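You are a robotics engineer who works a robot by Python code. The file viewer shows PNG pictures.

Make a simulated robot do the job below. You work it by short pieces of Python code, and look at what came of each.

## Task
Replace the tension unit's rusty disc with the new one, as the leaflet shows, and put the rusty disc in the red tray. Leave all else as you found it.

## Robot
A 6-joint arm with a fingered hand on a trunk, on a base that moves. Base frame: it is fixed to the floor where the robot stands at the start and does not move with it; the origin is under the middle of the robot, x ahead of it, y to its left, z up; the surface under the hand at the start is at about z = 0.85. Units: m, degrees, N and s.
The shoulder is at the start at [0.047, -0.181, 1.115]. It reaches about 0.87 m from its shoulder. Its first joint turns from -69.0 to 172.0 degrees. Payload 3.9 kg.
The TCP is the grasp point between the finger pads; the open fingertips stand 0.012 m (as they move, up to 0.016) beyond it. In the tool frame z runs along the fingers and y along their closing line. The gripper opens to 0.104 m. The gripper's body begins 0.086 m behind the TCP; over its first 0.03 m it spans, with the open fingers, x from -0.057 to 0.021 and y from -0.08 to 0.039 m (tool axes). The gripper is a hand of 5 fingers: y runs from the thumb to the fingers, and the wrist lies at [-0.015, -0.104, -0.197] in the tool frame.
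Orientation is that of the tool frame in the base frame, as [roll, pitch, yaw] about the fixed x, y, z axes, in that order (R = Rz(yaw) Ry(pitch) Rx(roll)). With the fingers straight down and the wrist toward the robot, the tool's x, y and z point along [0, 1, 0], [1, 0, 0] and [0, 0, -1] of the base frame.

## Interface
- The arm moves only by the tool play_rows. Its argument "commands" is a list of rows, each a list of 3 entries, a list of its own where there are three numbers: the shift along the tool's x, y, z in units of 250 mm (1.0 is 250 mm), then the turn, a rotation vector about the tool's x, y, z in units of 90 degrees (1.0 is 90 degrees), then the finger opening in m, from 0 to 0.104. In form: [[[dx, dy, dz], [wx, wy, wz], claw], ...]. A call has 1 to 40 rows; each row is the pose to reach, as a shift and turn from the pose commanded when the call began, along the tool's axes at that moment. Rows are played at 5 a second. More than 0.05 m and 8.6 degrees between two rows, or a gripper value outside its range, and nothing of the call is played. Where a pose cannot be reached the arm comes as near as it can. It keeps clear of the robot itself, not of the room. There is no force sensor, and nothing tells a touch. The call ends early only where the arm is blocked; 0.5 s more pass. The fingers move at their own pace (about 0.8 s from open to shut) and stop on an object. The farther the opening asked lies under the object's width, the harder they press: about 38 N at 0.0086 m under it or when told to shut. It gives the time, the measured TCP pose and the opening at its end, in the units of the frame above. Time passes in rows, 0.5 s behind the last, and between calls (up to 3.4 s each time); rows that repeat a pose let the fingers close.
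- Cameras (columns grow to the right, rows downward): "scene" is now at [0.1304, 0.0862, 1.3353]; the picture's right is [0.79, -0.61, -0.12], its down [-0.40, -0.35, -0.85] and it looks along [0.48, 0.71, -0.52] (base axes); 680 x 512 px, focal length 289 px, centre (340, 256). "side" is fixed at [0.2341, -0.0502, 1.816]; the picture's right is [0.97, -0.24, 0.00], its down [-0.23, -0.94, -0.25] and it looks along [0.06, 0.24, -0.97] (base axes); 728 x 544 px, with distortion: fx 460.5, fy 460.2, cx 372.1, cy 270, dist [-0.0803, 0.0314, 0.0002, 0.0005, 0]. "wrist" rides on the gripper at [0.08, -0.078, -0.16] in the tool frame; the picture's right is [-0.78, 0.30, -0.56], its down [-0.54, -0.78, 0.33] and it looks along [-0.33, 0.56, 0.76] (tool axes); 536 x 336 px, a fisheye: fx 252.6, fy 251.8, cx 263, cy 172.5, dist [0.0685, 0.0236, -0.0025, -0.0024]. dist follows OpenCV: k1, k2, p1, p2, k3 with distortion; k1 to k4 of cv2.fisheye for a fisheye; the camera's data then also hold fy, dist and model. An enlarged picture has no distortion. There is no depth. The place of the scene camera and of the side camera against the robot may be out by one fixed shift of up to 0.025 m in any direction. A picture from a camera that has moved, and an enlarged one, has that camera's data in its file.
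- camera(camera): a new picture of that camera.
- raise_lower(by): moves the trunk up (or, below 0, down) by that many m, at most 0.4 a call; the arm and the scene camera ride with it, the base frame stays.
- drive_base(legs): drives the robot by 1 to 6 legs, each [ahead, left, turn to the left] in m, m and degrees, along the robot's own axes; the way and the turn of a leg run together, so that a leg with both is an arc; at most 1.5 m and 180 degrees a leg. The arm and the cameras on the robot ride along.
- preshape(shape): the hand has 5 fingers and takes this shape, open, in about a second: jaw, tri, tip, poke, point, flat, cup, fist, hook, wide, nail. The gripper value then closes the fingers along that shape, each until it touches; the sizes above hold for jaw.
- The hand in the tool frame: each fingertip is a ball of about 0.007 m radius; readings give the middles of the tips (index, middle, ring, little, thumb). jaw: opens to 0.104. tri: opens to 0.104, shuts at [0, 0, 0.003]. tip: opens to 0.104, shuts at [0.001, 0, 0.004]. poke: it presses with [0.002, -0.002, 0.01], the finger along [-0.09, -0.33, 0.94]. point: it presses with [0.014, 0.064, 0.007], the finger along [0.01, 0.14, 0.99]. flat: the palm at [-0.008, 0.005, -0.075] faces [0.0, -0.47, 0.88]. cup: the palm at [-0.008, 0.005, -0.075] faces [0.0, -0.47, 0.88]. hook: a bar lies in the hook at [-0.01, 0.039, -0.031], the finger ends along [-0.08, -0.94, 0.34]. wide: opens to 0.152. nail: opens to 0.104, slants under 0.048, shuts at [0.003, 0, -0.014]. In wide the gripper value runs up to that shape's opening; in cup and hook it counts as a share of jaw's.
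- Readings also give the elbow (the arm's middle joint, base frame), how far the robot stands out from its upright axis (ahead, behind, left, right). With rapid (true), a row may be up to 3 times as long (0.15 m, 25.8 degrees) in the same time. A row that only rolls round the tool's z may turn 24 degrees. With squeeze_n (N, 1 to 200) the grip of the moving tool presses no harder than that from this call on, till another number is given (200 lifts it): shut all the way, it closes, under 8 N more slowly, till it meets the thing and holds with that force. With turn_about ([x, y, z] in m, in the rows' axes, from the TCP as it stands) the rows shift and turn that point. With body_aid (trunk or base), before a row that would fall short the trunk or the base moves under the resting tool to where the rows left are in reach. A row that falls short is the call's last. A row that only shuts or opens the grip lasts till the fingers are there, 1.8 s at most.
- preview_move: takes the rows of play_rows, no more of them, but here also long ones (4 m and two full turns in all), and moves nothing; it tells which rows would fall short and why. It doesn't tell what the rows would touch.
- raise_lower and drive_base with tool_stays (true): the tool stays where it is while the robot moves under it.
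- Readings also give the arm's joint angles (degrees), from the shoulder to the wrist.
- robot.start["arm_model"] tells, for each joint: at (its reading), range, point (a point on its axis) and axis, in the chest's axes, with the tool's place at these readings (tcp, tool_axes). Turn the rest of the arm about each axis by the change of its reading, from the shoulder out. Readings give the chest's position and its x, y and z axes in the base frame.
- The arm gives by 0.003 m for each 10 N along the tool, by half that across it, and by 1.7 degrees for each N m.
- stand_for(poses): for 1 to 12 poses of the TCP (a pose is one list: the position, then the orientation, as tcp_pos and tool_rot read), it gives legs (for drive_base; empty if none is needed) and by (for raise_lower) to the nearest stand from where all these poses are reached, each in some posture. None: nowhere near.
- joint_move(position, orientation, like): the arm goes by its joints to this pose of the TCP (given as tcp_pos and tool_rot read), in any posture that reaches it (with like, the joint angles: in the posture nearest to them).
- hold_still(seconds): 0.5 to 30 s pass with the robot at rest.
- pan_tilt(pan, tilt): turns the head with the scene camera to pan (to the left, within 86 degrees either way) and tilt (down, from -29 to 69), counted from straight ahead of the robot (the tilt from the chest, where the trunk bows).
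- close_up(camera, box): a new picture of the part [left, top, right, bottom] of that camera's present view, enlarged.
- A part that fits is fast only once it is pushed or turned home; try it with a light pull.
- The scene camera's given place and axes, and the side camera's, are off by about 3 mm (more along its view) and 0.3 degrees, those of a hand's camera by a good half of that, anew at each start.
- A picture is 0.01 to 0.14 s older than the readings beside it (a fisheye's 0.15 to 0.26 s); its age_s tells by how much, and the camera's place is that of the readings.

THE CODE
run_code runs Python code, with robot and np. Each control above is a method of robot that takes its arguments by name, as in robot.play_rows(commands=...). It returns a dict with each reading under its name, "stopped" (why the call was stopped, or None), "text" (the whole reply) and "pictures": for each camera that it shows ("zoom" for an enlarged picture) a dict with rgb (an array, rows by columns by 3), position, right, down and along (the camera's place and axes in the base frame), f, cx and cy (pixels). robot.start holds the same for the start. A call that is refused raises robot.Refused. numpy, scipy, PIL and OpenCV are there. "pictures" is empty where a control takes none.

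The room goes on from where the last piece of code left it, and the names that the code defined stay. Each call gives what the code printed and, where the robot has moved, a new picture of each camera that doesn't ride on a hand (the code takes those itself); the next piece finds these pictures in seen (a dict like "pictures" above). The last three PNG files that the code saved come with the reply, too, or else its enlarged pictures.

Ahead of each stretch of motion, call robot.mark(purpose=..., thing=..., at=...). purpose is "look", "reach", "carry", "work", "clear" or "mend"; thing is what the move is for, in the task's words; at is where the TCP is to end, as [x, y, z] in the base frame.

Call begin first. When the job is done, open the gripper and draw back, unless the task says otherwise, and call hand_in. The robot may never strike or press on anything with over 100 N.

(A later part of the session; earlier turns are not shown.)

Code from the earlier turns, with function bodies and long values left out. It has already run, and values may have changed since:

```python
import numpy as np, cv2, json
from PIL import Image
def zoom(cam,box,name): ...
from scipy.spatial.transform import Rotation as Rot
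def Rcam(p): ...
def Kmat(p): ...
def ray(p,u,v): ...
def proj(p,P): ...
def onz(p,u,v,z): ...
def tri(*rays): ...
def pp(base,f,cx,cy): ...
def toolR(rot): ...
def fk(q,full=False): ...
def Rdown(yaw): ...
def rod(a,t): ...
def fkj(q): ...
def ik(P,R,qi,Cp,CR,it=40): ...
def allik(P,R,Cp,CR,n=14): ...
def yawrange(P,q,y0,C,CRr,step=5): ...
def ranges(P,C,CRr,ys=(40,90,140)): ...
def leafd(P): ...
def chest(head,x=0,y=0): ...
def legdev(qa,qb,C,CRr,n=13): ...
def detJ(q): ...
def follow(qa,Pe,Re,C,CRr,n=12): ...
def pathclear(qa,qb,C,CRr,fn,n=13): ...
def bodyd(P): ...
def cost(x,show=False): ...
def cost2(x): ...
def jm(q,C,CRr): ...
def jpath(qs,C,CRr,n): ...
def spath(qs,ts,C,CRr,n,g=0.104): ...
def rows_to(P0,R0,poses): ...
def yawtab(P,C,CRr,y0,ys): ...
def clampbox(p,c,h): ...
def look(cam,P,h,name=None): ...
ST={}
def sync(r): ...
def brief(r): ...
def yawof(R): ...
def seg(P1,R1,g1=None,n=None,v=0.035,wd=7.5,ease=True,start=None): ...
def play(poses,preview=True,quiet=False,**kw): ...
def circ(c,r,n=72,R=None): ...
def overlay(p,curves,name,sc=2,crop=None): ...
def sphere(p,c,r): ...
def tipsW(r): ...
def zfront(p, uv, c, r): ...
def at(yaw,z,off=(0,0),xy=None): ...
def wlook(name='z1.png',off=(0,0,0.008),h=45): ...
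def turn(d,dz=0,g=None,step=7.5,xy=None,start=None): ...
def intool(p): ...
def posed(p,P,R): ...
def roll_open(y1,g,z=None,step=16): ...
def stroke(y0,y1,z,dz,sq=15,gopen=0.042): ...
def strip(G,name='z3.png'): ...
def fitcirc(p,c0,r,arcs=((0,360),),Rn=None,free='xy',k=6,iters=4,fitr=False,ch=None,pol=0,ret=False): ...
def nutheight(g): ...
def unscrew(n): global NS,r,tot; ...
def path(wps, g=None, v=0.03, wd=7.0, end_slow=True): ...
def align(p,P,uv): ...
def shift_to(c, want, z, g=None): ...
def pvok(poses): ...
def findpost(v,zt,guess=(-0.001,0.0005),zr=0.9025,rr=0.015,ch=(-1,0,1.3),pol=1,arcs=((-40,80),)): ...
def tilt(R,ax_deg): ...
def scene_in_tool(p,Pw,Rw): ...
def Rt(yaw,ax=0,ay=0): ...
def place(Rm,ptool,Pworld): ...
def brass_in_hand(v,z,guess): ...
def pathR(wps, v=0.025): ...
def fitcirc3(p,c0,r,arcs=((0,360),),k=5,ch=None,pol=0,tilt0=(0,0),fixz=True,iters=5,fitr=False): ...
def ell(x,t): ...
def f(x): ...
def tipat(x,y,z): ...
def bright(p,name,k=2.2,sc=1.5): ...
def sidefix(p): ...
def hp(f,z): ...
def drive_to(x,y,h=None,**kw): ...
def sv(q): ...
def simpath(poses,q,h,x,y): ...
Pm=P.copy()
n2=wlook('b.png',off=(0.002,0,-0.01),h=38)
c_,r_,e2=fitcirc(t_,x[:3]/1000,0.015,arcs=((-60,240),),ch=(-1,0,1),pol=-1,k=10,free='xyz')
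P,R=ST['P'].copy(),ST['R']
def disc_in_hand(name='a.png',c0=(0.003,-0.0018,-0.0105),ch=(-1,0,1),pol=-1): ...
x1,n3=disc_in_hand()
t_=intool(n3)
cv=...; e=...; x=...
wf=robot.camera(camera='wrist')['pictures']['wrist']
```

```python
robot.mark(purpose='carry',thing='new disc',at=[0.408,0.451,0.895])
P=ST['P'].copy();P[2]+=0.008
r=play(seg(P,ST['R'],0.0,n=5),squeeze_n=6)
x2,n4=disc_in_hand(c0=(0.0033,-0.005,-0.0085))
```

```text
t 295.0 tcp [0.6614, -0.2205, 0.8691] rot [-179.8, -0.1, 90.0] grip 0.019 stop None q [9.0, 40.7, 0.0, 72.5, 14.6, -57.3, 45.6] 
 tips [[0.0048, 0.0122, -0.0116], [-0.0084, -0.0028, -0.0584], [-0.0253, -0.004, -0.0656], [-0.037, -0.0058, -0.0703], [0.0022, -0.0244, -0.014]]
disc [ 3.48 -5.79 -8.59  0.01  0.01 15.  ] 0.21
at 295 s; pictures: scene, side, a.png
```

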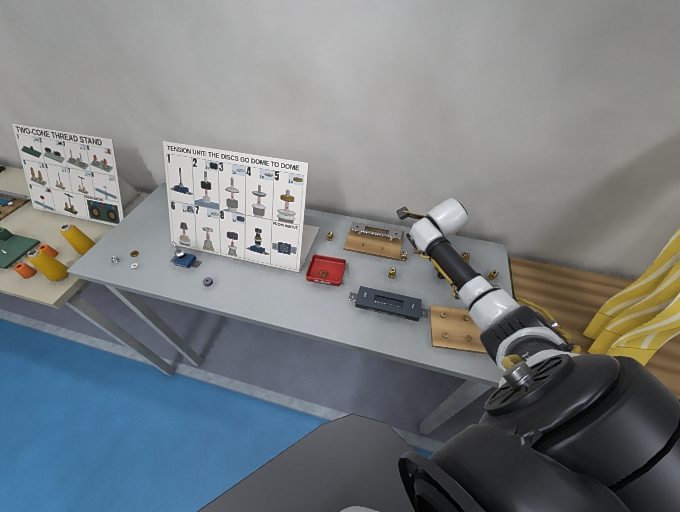

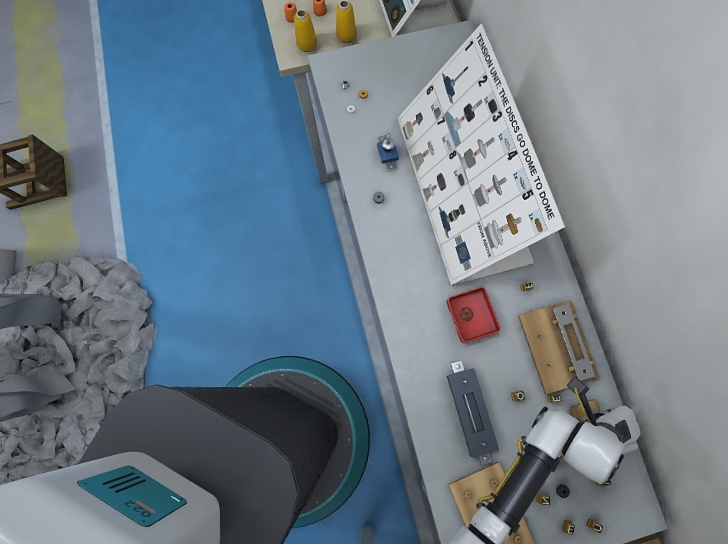

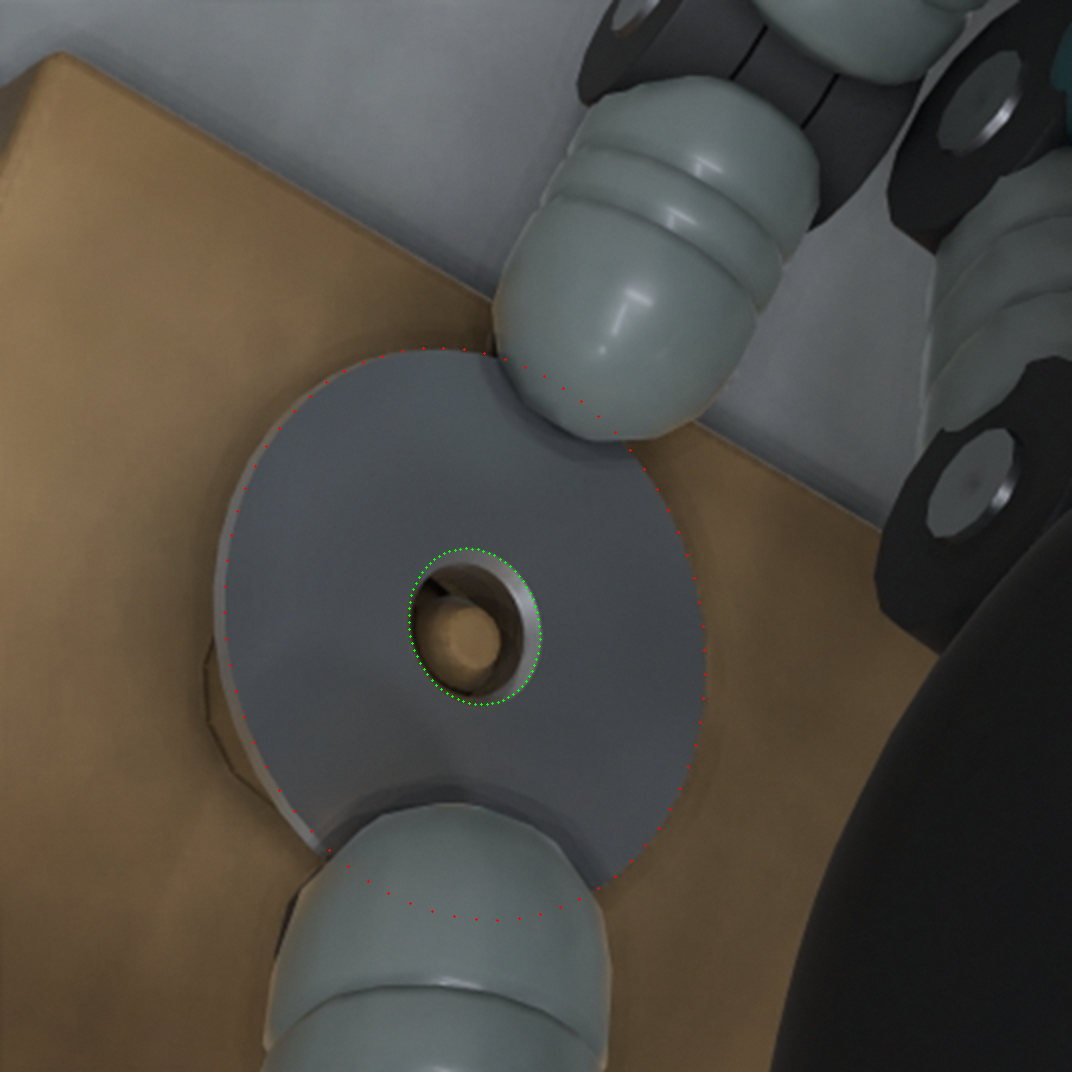

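```python
P=ST['P'].copy()
po=path([(P+[0,0,0.016],90,0.0),(P+[-0.025,0.012,0.055],97,0.0),([0.53,-0.14,0.955],135,0.0),([0.444,-0.085,0.962],186,0.0)],v=0.025,wd=6.5)
print(len(po),simpath(po,np.array(ST['r']['joint angles']),48.5,-0.0854,-0.152))
print(robot.preview_move(commands=rows_to(ST['P'],ST['R'],po))['text'][:400])
```

```text
24 (np.float64(0.158), np.float64(6.7), np.float64(0.0001), array([ -4.,  57.,   0., 113.,  76., -66., -31.]))
every row is in reach
fingertips at the last pose, as now bent (base frame): [[0.44, -0.073, 0.974], [0.454, -0.086, 1.021], [0.471, -0.085, 1.028], [0.483, -0.086, 1.032], [0.446, -0.109, 0.976]]
at 295 s; pictures: scene, side
```

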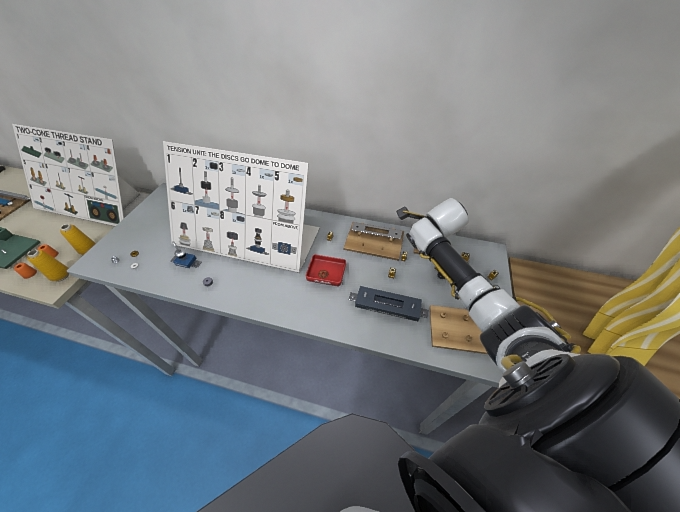

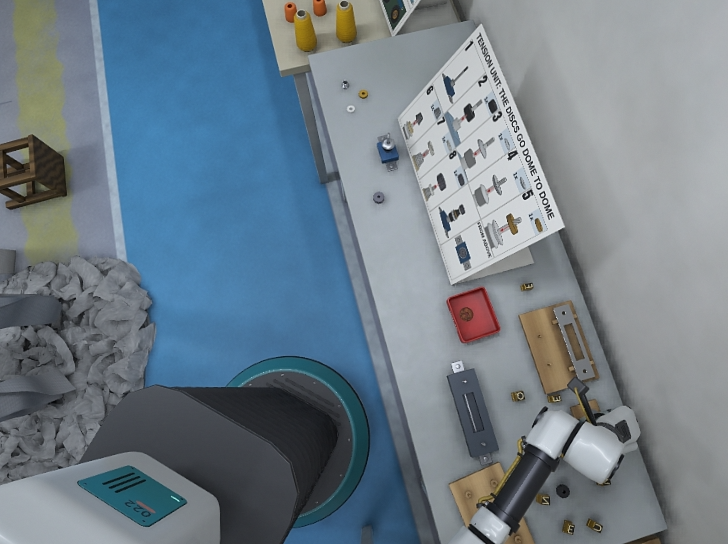

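```python
r=play(po,squeeze_n=6)
x3,n5=disc_in_hand(c0=(0.0035,-0.0058,-0.0086),ch=None,pol=0)
q=np.array(r['joint angles']);p_,Rr,PP,A=fkj(q)
Cp_,CR_=np.array(r['chest position']),np.array(r['chest axes']).T
W_=(np.vstack([PP,p_])@CR_.T+Cp_);print(W_.round(3))
```

```text
t 300.1 tcp [0.4461, -0.0835, 0.9622] rot [-180.0, 0.2, -174.0] grip 0.0189 stop None q [-4.6, 57.2, 0.0, 114.2, 75.2, -65.6, -29.9] 
 tips [[0.0036, 0.0119, -0.0134], [-0.0084, -0.0028, -0.0584], [-0.0253, -0.004, -0.0656], [-0.037, -0.0058, -0.0703], [0.0022, -0.0244, -0.014]]
disc [ 3.69 -6.34 -8.88 -2.29 -0.12 15.  ] 0.24
[[ 0.009 -0.22   1.333]
 [ 0.061 -0.266  1.333]
 [ 0.279 -0.44   1.152]
 [ 0.339 -0.357  1.15 ]
 [ 0.468 -0.186  1.163]
 [ 0.465 -0.153  1.119]
 [ 0.444 -0.084  0.965]]
at 300 s; pictures: scene, side, a.png
```

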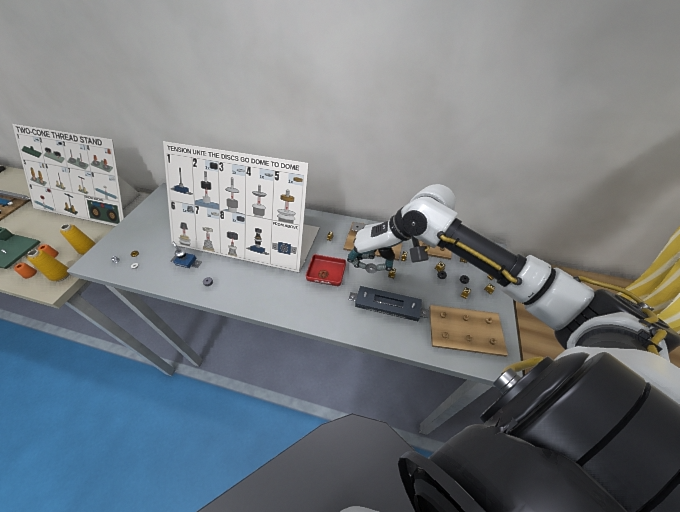

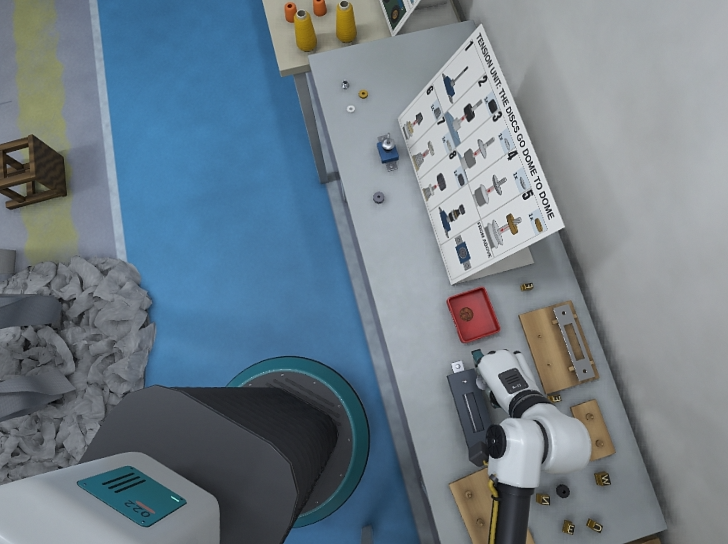

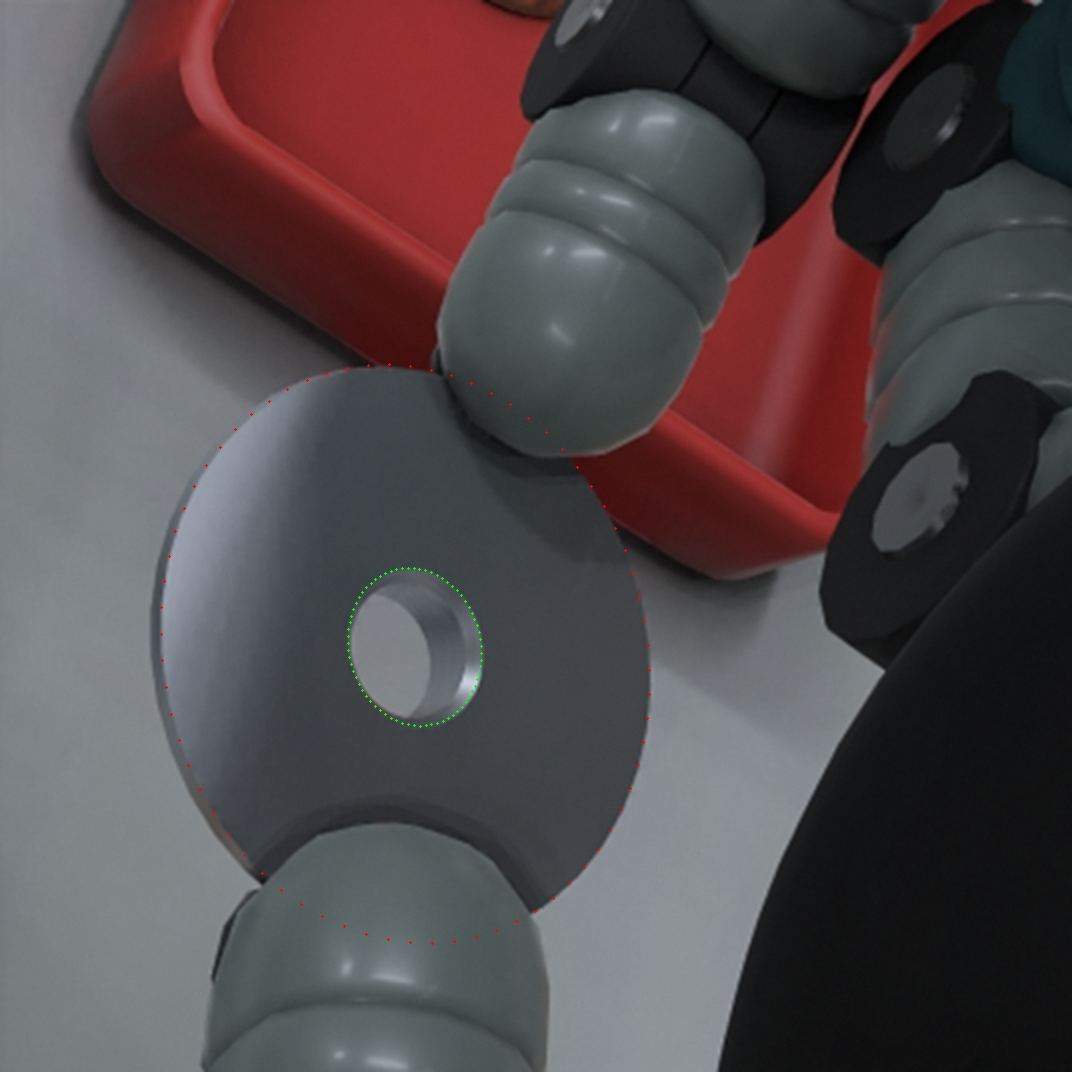

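```python
r=drive_to(-0.139,0.359)
x4,n6=disc_in_hand(c0=(0.0036,-0.0061,-0.0087),ch=None,pol=0)
zz=look('side',[0.6625,-0.2165,0.868],20,'b.png')
w1=look('wrist',[0.407,0.451,0.92],45,'c.png')
```

```text
t 303.3 tcp [0.3942, 0.4284, 0.9619] rot [179.9, 0.1, -174.2] grip 0.0189 stop None q [-4.7, 57.3, 0.0, 114.0, 75.3, -65.5, -29.9] 
 tips [[0.0036, 0.0119, -0.0134], [-0.0084, -0.0028, -0.0584], [-0.0253, -0.004, -0.0656], [-0.037, -0.0058, -0.0703], [0.0006, -0.0253, -0.0135]]
[-0.1349, 0.3646, 48.1]
disc [ 2.94 -5.92 -8.08 -2.22 -0.58 15.  ] 0.22
at 303 s; pictures: scene, side, a.png, b.png, c.png
```

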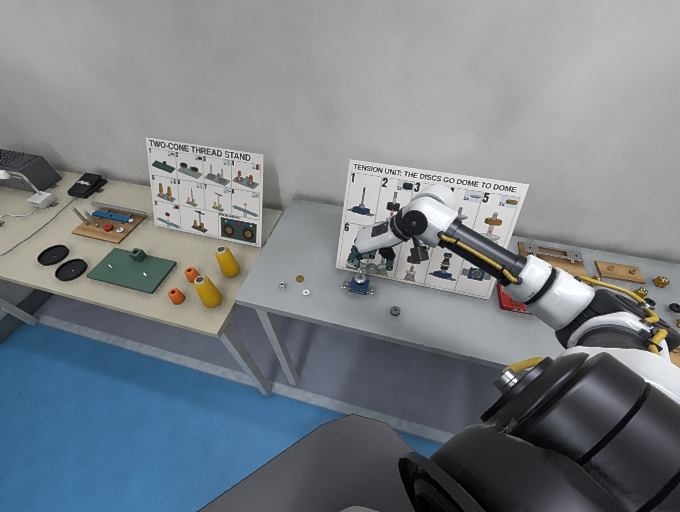

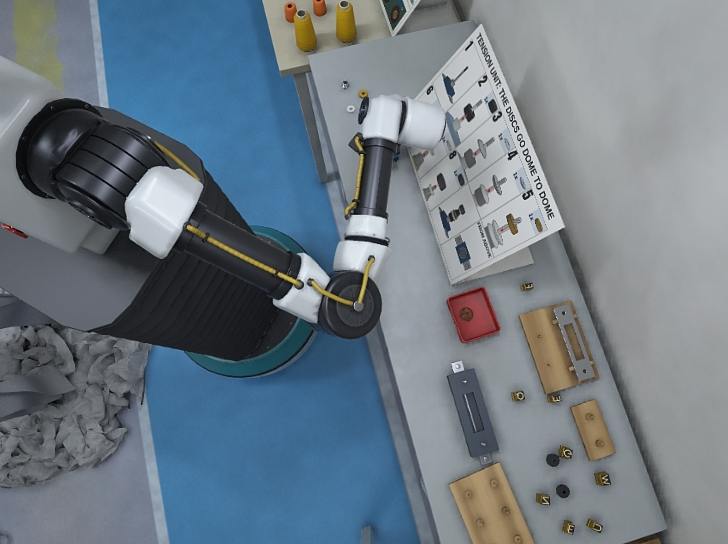

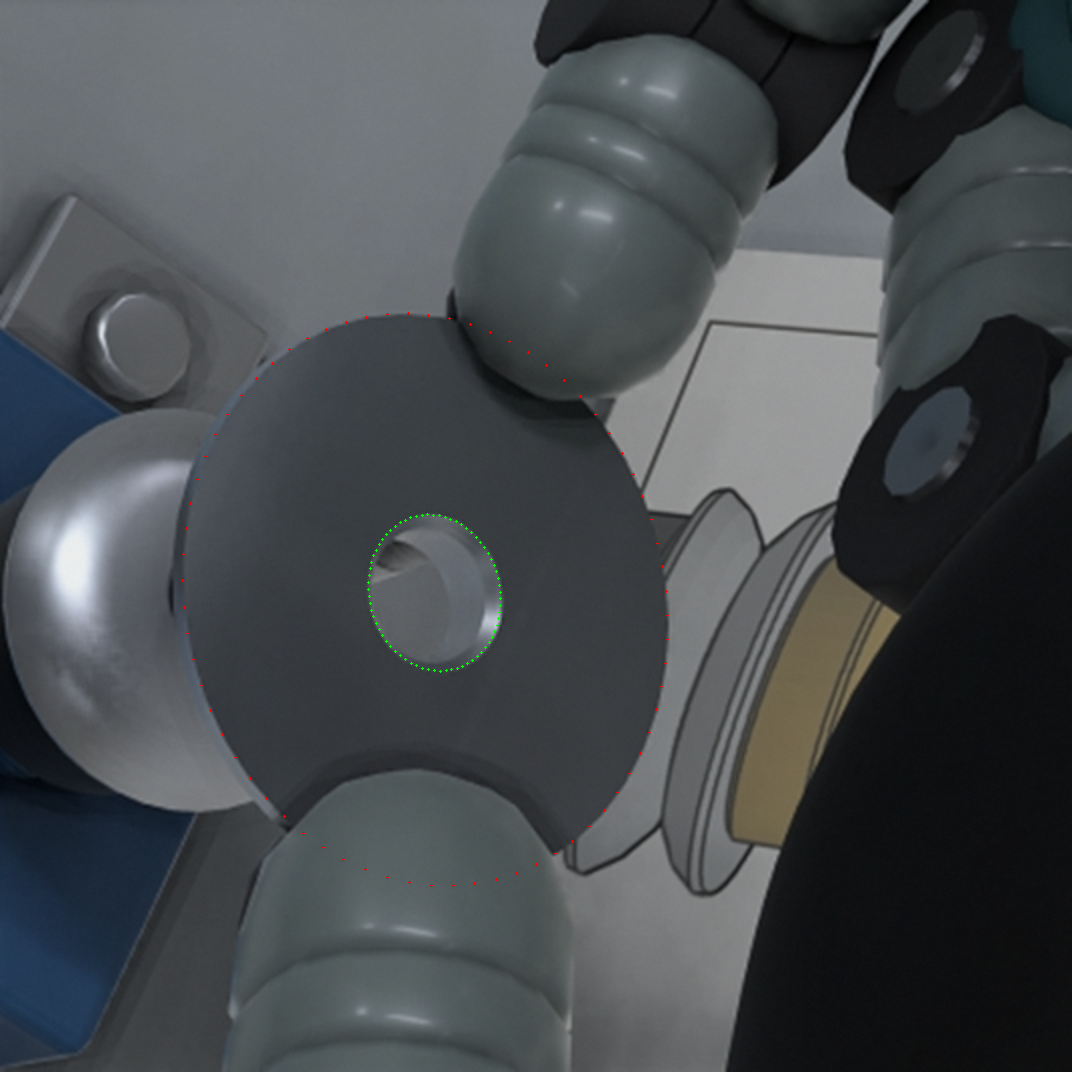

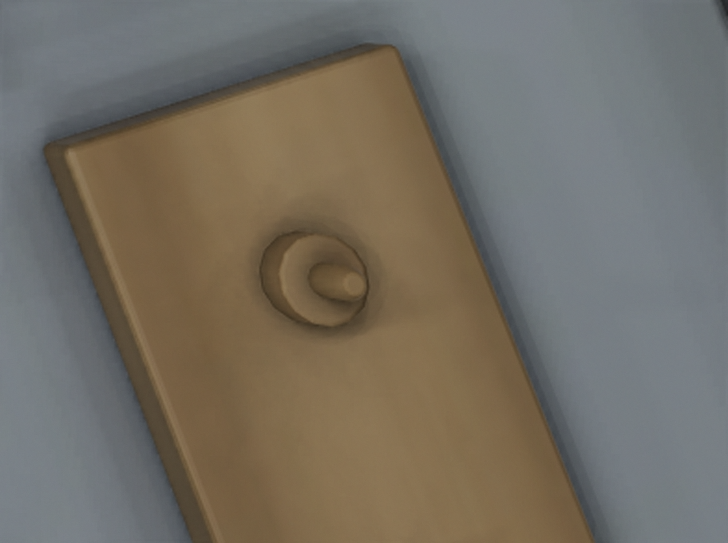

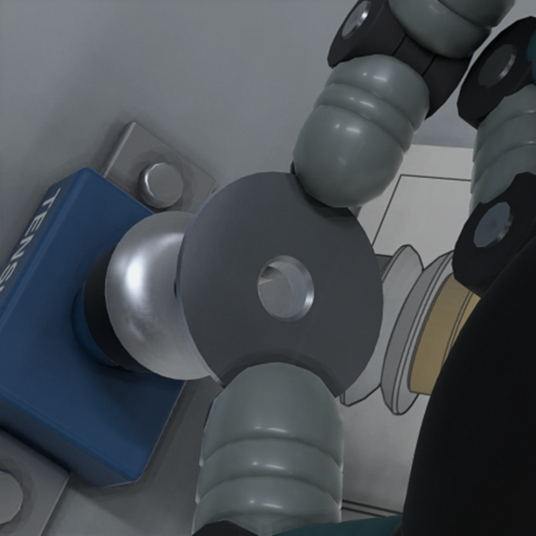

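```python
Rn=Rt(186,1,2.0);DH=np.array([0.0033,-0.006,-0.0085])
P=place(Rn,DH,[0.4072,0.451,0.9665]);print(P)
r=play(seg(P,Rn,0.0,n=4),squeeze_n=6)
w1=look('wrist',[0.407,0.451,0.935],42,'a.png')
s1=look('scene',[0.407,0.451,0.94],20,'b.png')
```

```text
[0.4096 0.4571 0.9578]
t 304.5 tcp [0.4084, 0.4594, 0.9582] rot [-178.8, -2.0, -174.3] grip 0.0189 stop None q [7.2, 44.6, 0.0, 106.7, 68.7, -79.9, -33.0] 
 tips [[0.0036, 0.0119, -0.0134], [-0.0084, -0.0028, -0.0584], [-0.0253, -0.004, -0.0656], [-0.037, -0.0058, -0.0703], [0.0006, -0.0253, -0.0135]]
at 305 s; pictures: scene, side, a.png, b.png
```

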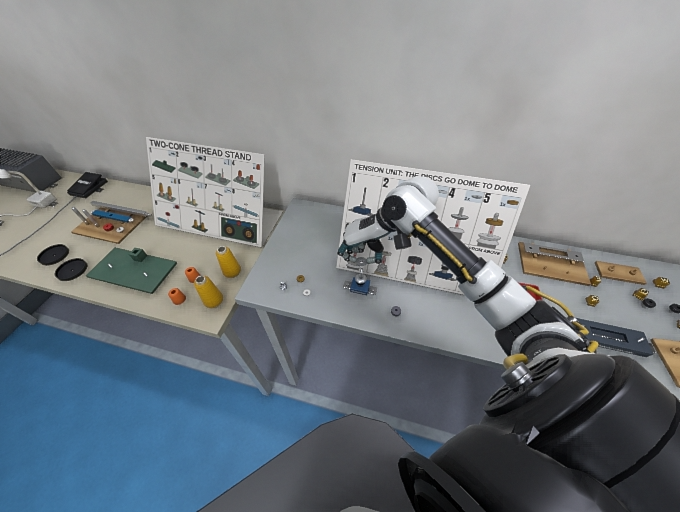

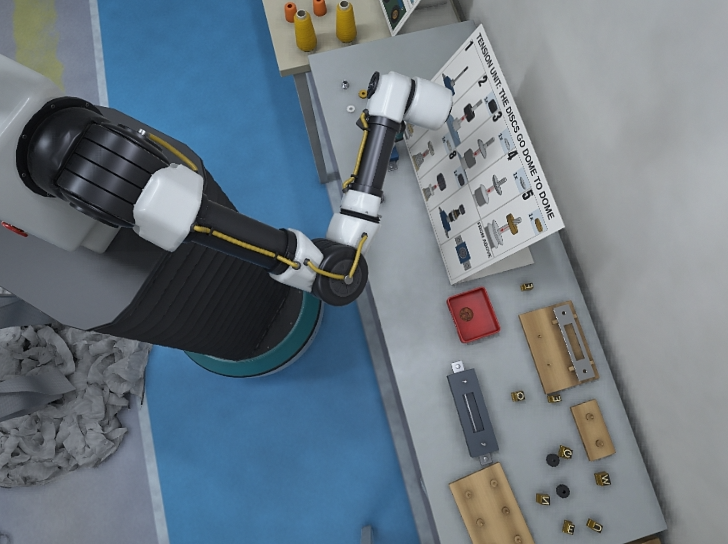

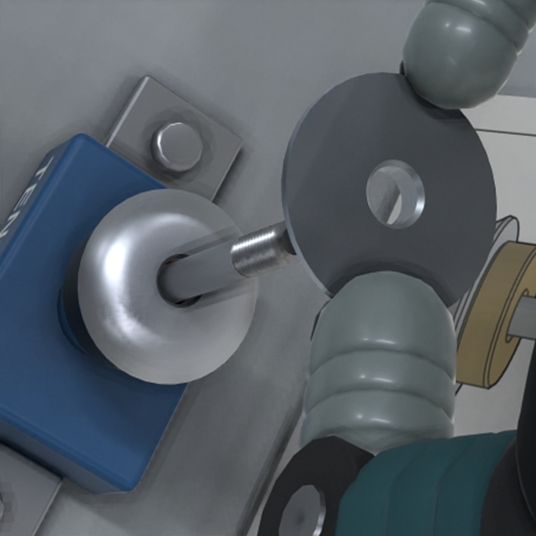

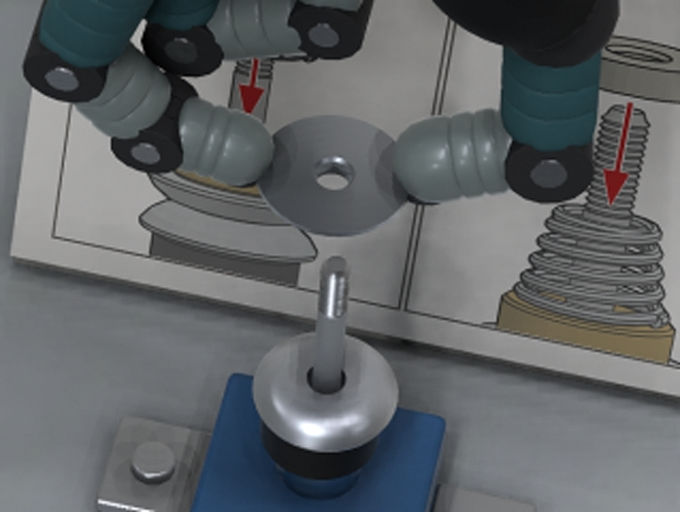

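```python
Pw,Rw=ST['P'].copy(),ST['R'].copy()
wa=posed(look('wrist',[0.407,0.451,0.915],30),Pw,Rw)
cL,rL,e=fitcirc(wa,onz(wa,*proj(wa,onz(posed(w1,Pw,Rw),168,287,0.894)),0.894),0.015,arcs=((20,130),(140,330)),k=10,free='xyz');print('lower disc',cL,e)
xL,e,cv=fitcirc3(wa,cL,0.015,arcs=((20,130),(140,330)),k=6,fixz=False);print(xL,e)
overlay(wa,[circ(cL,0.015),circ([cL[0],cL[1],cL[2]+0.0425],0.0021,24),circ([cL[0],cL[1],cL[2]+0.0416],0.003,24),circ([cL[0],cL[1],cL[2]+0.005],0.003,24)],'a.png')
x5,n7=disc_in_hand('c.png',c0=(0.0033,-0.006,-0.0085),ch=None,pol=0)
sb=look('scene',[0.407,0.451,0.945],12,'b.png')
print('disc world',Pw+Rw@(x5[:3]/1000))
```

```text
lower disc [0.4082 0.4497 0.8969] 0.2477685900744051
[408.26 449.8  896.54   0.36  -0.31  15.  ] 0.24
disc [  6.5  -10.52 -15.82  -3.69   3.56  15.  ] 0.71
disc world [0.4047 0.4463 0.974 ]
at 305 s; pictures: a.png, c.png, b.png
```

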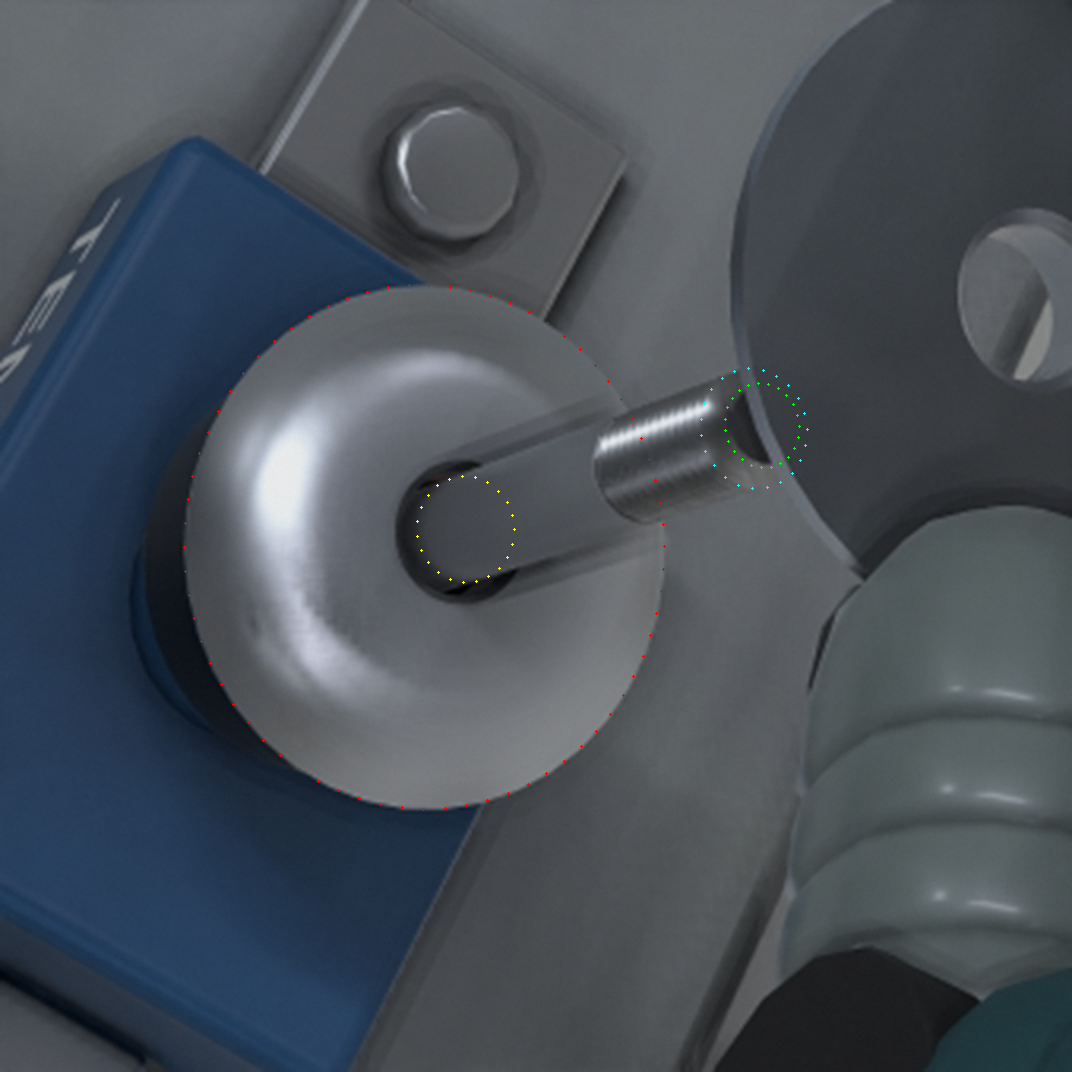

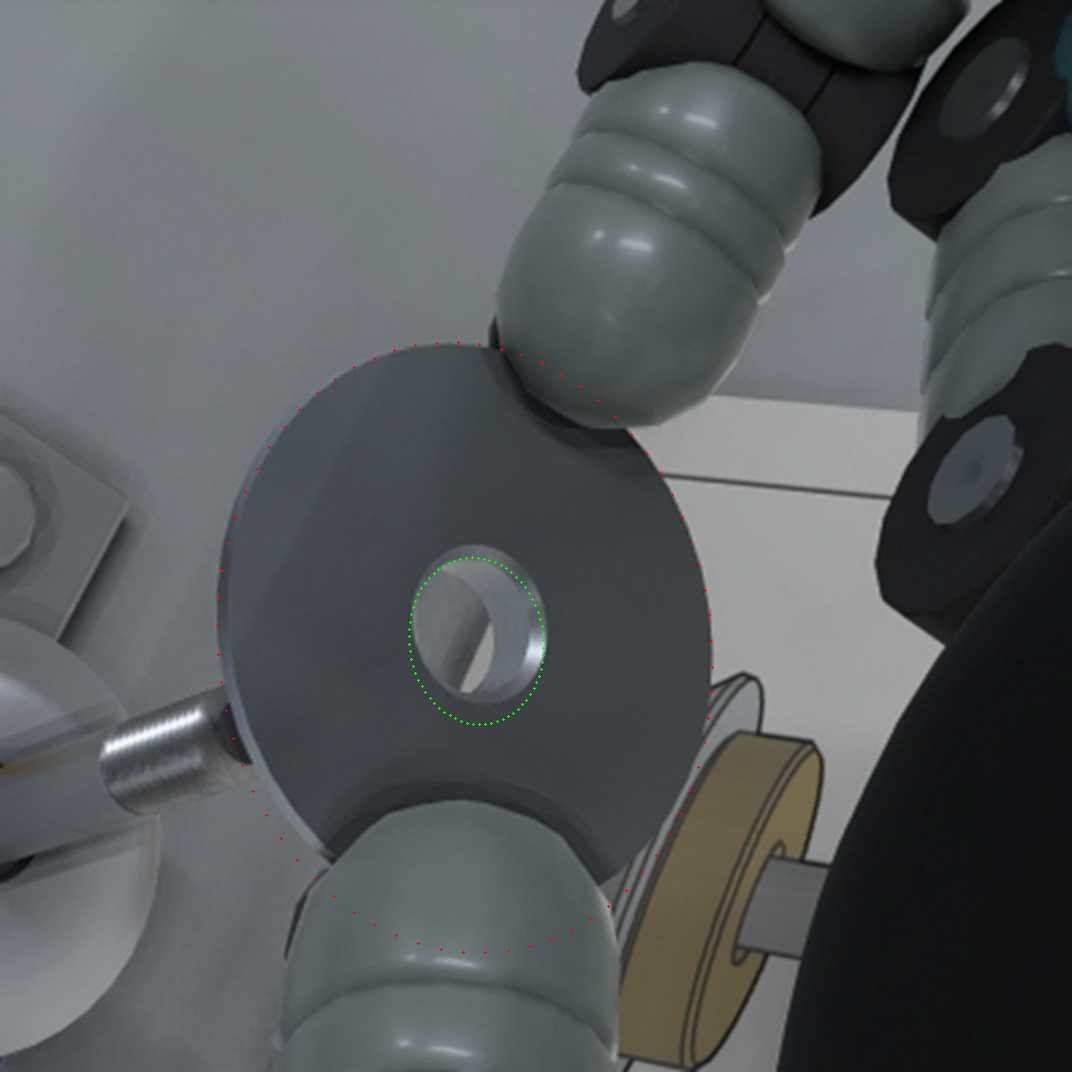

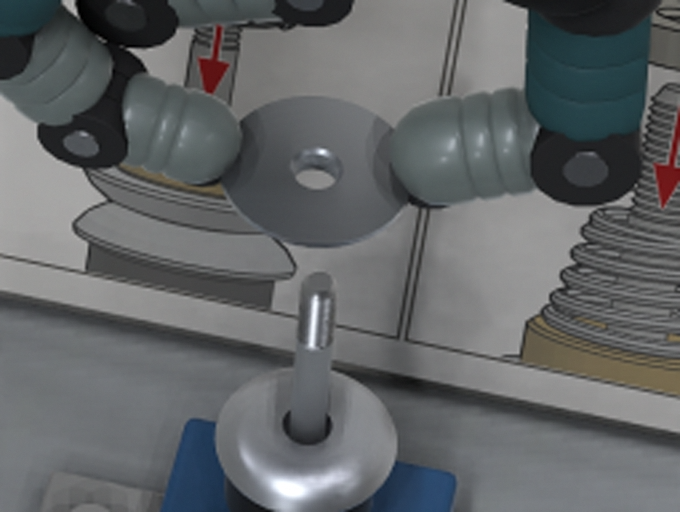

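```python
t7=intool(n7)
Dt=onz(t7,478/2-.25,624/2-.25,-0.0085);print('hole tool',Dt*1000)
D=Pw+Rw@Dt;print('D',D)
cs_,_,e=fitcirc(align(sb,D,(316,166)),D,0.015,arcs=((-50,50),(130,230)),k=5,free='xy');print('scene disc corr',(cs_-D)*1000,e)
def rel(wpic,uvT,spic,uvD,uvTs,D):
    sA=align(spic,D,uvD)
    return tri(ray(wpic,*uvT),ray(sA,*uvTs)),sA
(T_,e),sA=rel(wa,(765/2,425/2),sb,(316,166.5),(319.5,281),D);print('post top',T_,e,'post-disc mm',(T_-D)*1000)
overlay(sA,[circ(D,0.015),circ(D,0.0041,24),circ(T_,0.0021,16),circ(T_-[0,0,0.001],0.003,20),circ(T_-[0,0,0.0385],0.0041,24),circ(T_-[0,0,0.043],0.015)],'b.png',sc=3,crop=(190,70,450,512))
overlay(wa,[circ(D,0.015,R=Rw),circ(D,0.0041,24,R=Rw),circ(T_,0.0021,16),circ(T_-[0,0,0.001],0.003,20),circ(T_-[0,0,0.0385],0.0041,24),circ(T_-[0,0,0.043],0.015)],'a.png')
```

```text
hole tool [ 3.0668 -6.2503 -8.5   ]
D [0.4075 0.4508 0.9665]
scene disc corr [-0.8877 -0.1204  0.    ] 0.33200532709538777
post top [0.4078 0.4491 0.9389] [0.001, 0.001] post-disc mm [  0.3463  -1.6576 -27.6345]
at 305 s; pictures: b.png, a.png
```

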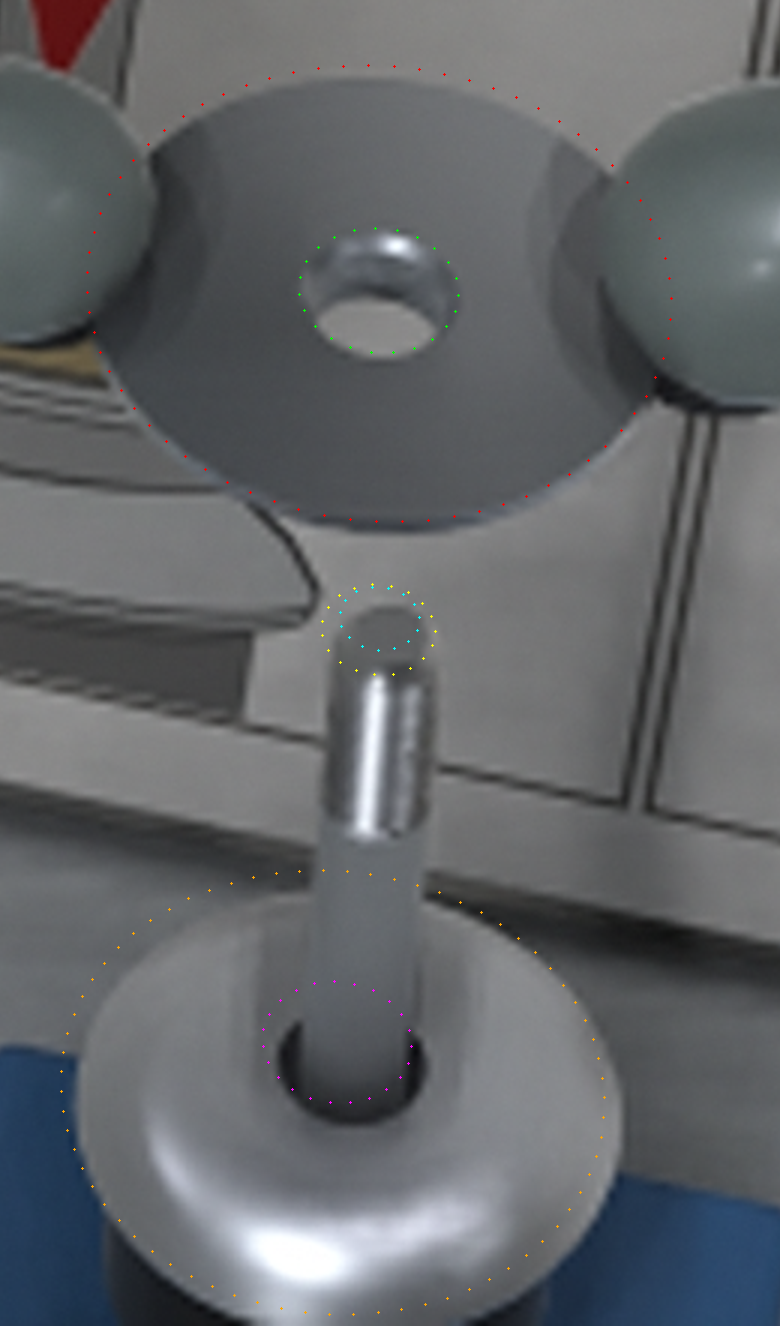

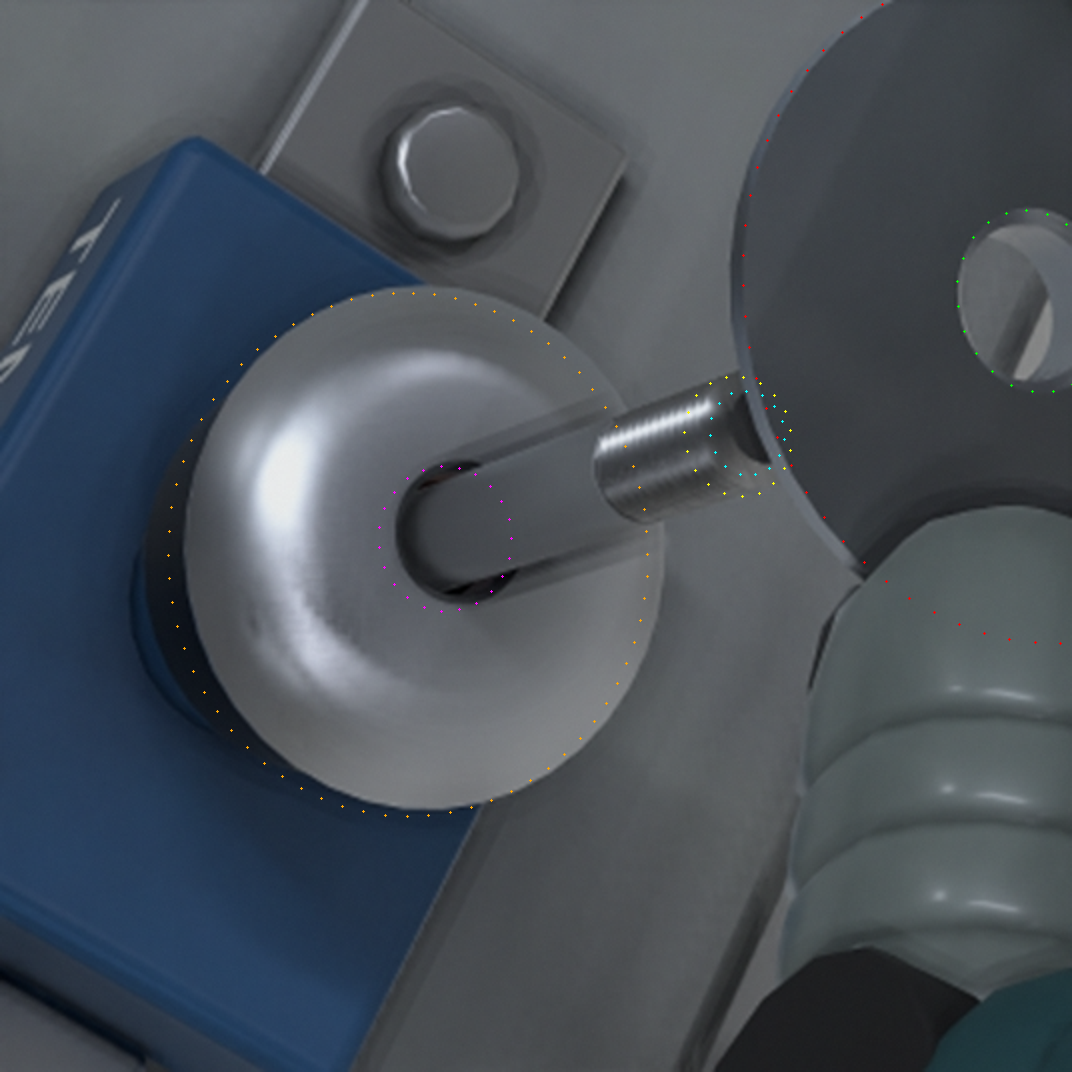

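```python
P=ST['P']+[0.0005,-0.0014,-0.0205]
r=play(seg(P,ST['R'],0.0,n=5),squeeze_n=6)
Pw,Rw=ST['P'].copy(),ST['R'].copy()
wa=posed(look('wrist',[0.407,0.451,0.922],34),Pw,Rw)
D=Pw+Rw@Dt
cL2,rL,e=fitcirc(wa,cL,0.015,arcs=((80,130),(140,330)),k=10,free='xyz');print('lower disc',cL2,e,'D',D)
overlay(wa,[circ(cL2,0.015),circ(cL2+[0,0,0.0425],0.0021,24),circ(cL2+[0,0,0.0416],0.003,24),circ(D,0.0041,24,R=Rw)],'a.png')
sb=look('scene',[0.407,0.451,0.93],12,'b.png')
```

```text
t 306.2 tcp [0.4088, 0.4582, 0.9365] rot [-178.8, -2.0, -174.3] grip 0.0199 stop None q [6.5, 42.4, 0.0, 104.4, 66.9, -78.9, -35.7] 
 tips [[0.0029, 0.0128, -0.0119], [-0.0084, -0.0028, -0.0584], [-0.0253, -0.004, -0.0656], [-0.037, -0.0058, -0.0703], [0.0021, -0.0255, -0.0146]]
lower disc [0.4075 0.4482 0.8969] 0.24900935398185436 D [0.408  0.4494 0.946 ]
at 306 s; pictures: scene, side, a.png, b.png
```

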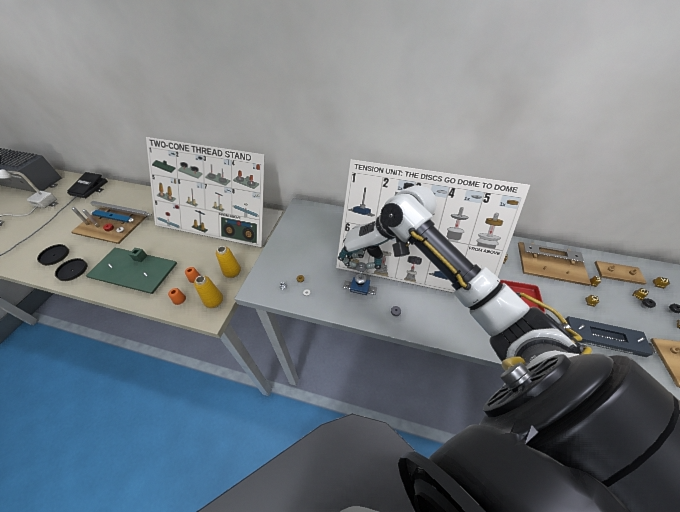

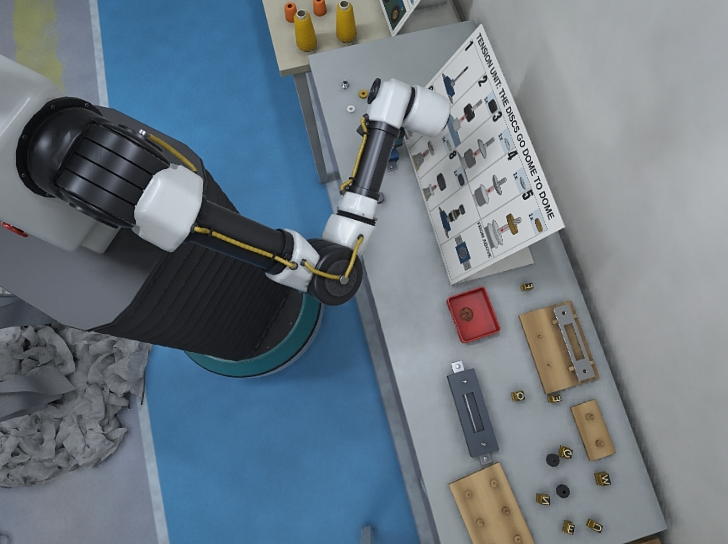

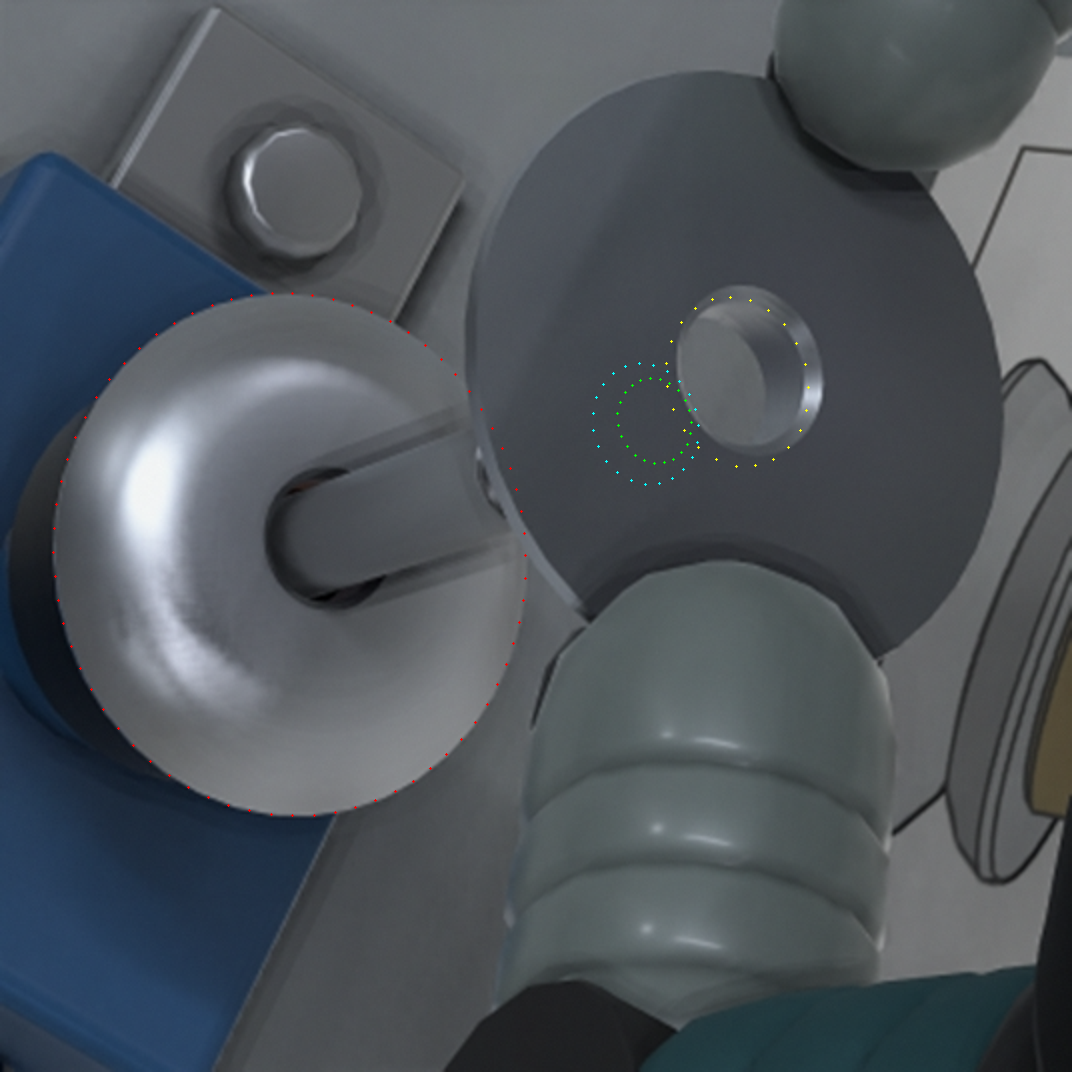

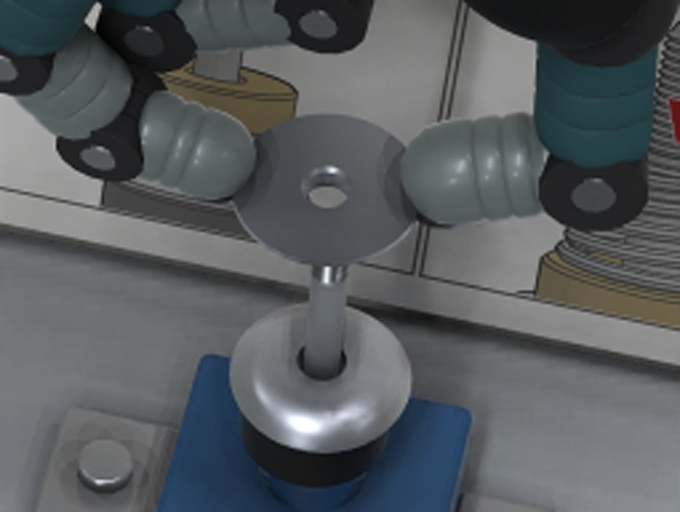

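```python
def hole_in(wpic,c0,r=0.0041,Rn=None,k=8):
    c,_,e=fitcirc(wpic,c0,r,k=k,free='xy',Rn=Rn);return c,e
D2=onz(wa,750/2,371/2,D[2]);print('D2',D2,'post-disc',(cL2-D2)[:2]*1000);Dt=Rw.T@(D2-Pw);print(Dt*1000)
P=ST['P']+[-0.0004,-0.0018,-0.002]
r=play(seg(P,ST['R'],0.0,n=2),squeeze_n=6)
def check_post(tag=''):
    global wa,sb,Pw,Rw,cL2
    Pw,Rw=ST['P'].copy(),ST['R'].copy()
    wa=posed(look('wrist',[0.407,0.451,0.922],34),Pw,Rw)
    D=Pw+Rw@Dt
    cL2,rL,e=fitcirc(wa,cL2,0.015,arcs=((80,130),(140,330)),k=10,free='xyz');print('lower disc',cL2,e,'D',D)
    overlay(wa,[circ(cL2,0.015),circ(cL2+[0,0,0.0425],0.0021,24),circ(cL2+[0,0,0.0416],0.003,24),circ(D,0.0041,24,R=Rw)],'a.png')
    sb=look('scene',[0.407,0.451,0.93],12,'b.png')
check_post()
```

```text
D2 [0.4083 0.4502 0.946 ] post-disc [-0.7781 -1.9842]
[ 2.6288 -5.4864 -8.5286]
t 307.0 tcp [0.4084, 0.4575, 0.9347] rot [-178.8, -2.0, -174.2] grip 0.0199 stop None q [6.1, 42.8, 0.0, 104.4, 67.2, -78.5, -35.8] 
 tips [[0.0029, 0.0128, -0.0119], [-0.0084, -0.0028, -0.0584], [-0.0253, -0.004, -0.0656], [-0.037, -0.0058, -0.0703], [0.0021, -0.0255, -0.0146]]
lower disc [0.4073 0.4477 0.8963] 0.28828669087072667 D [0.4079 0.4484 0.944 ]
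at 307 s; pictures: scene, side, a.png, b.png
```

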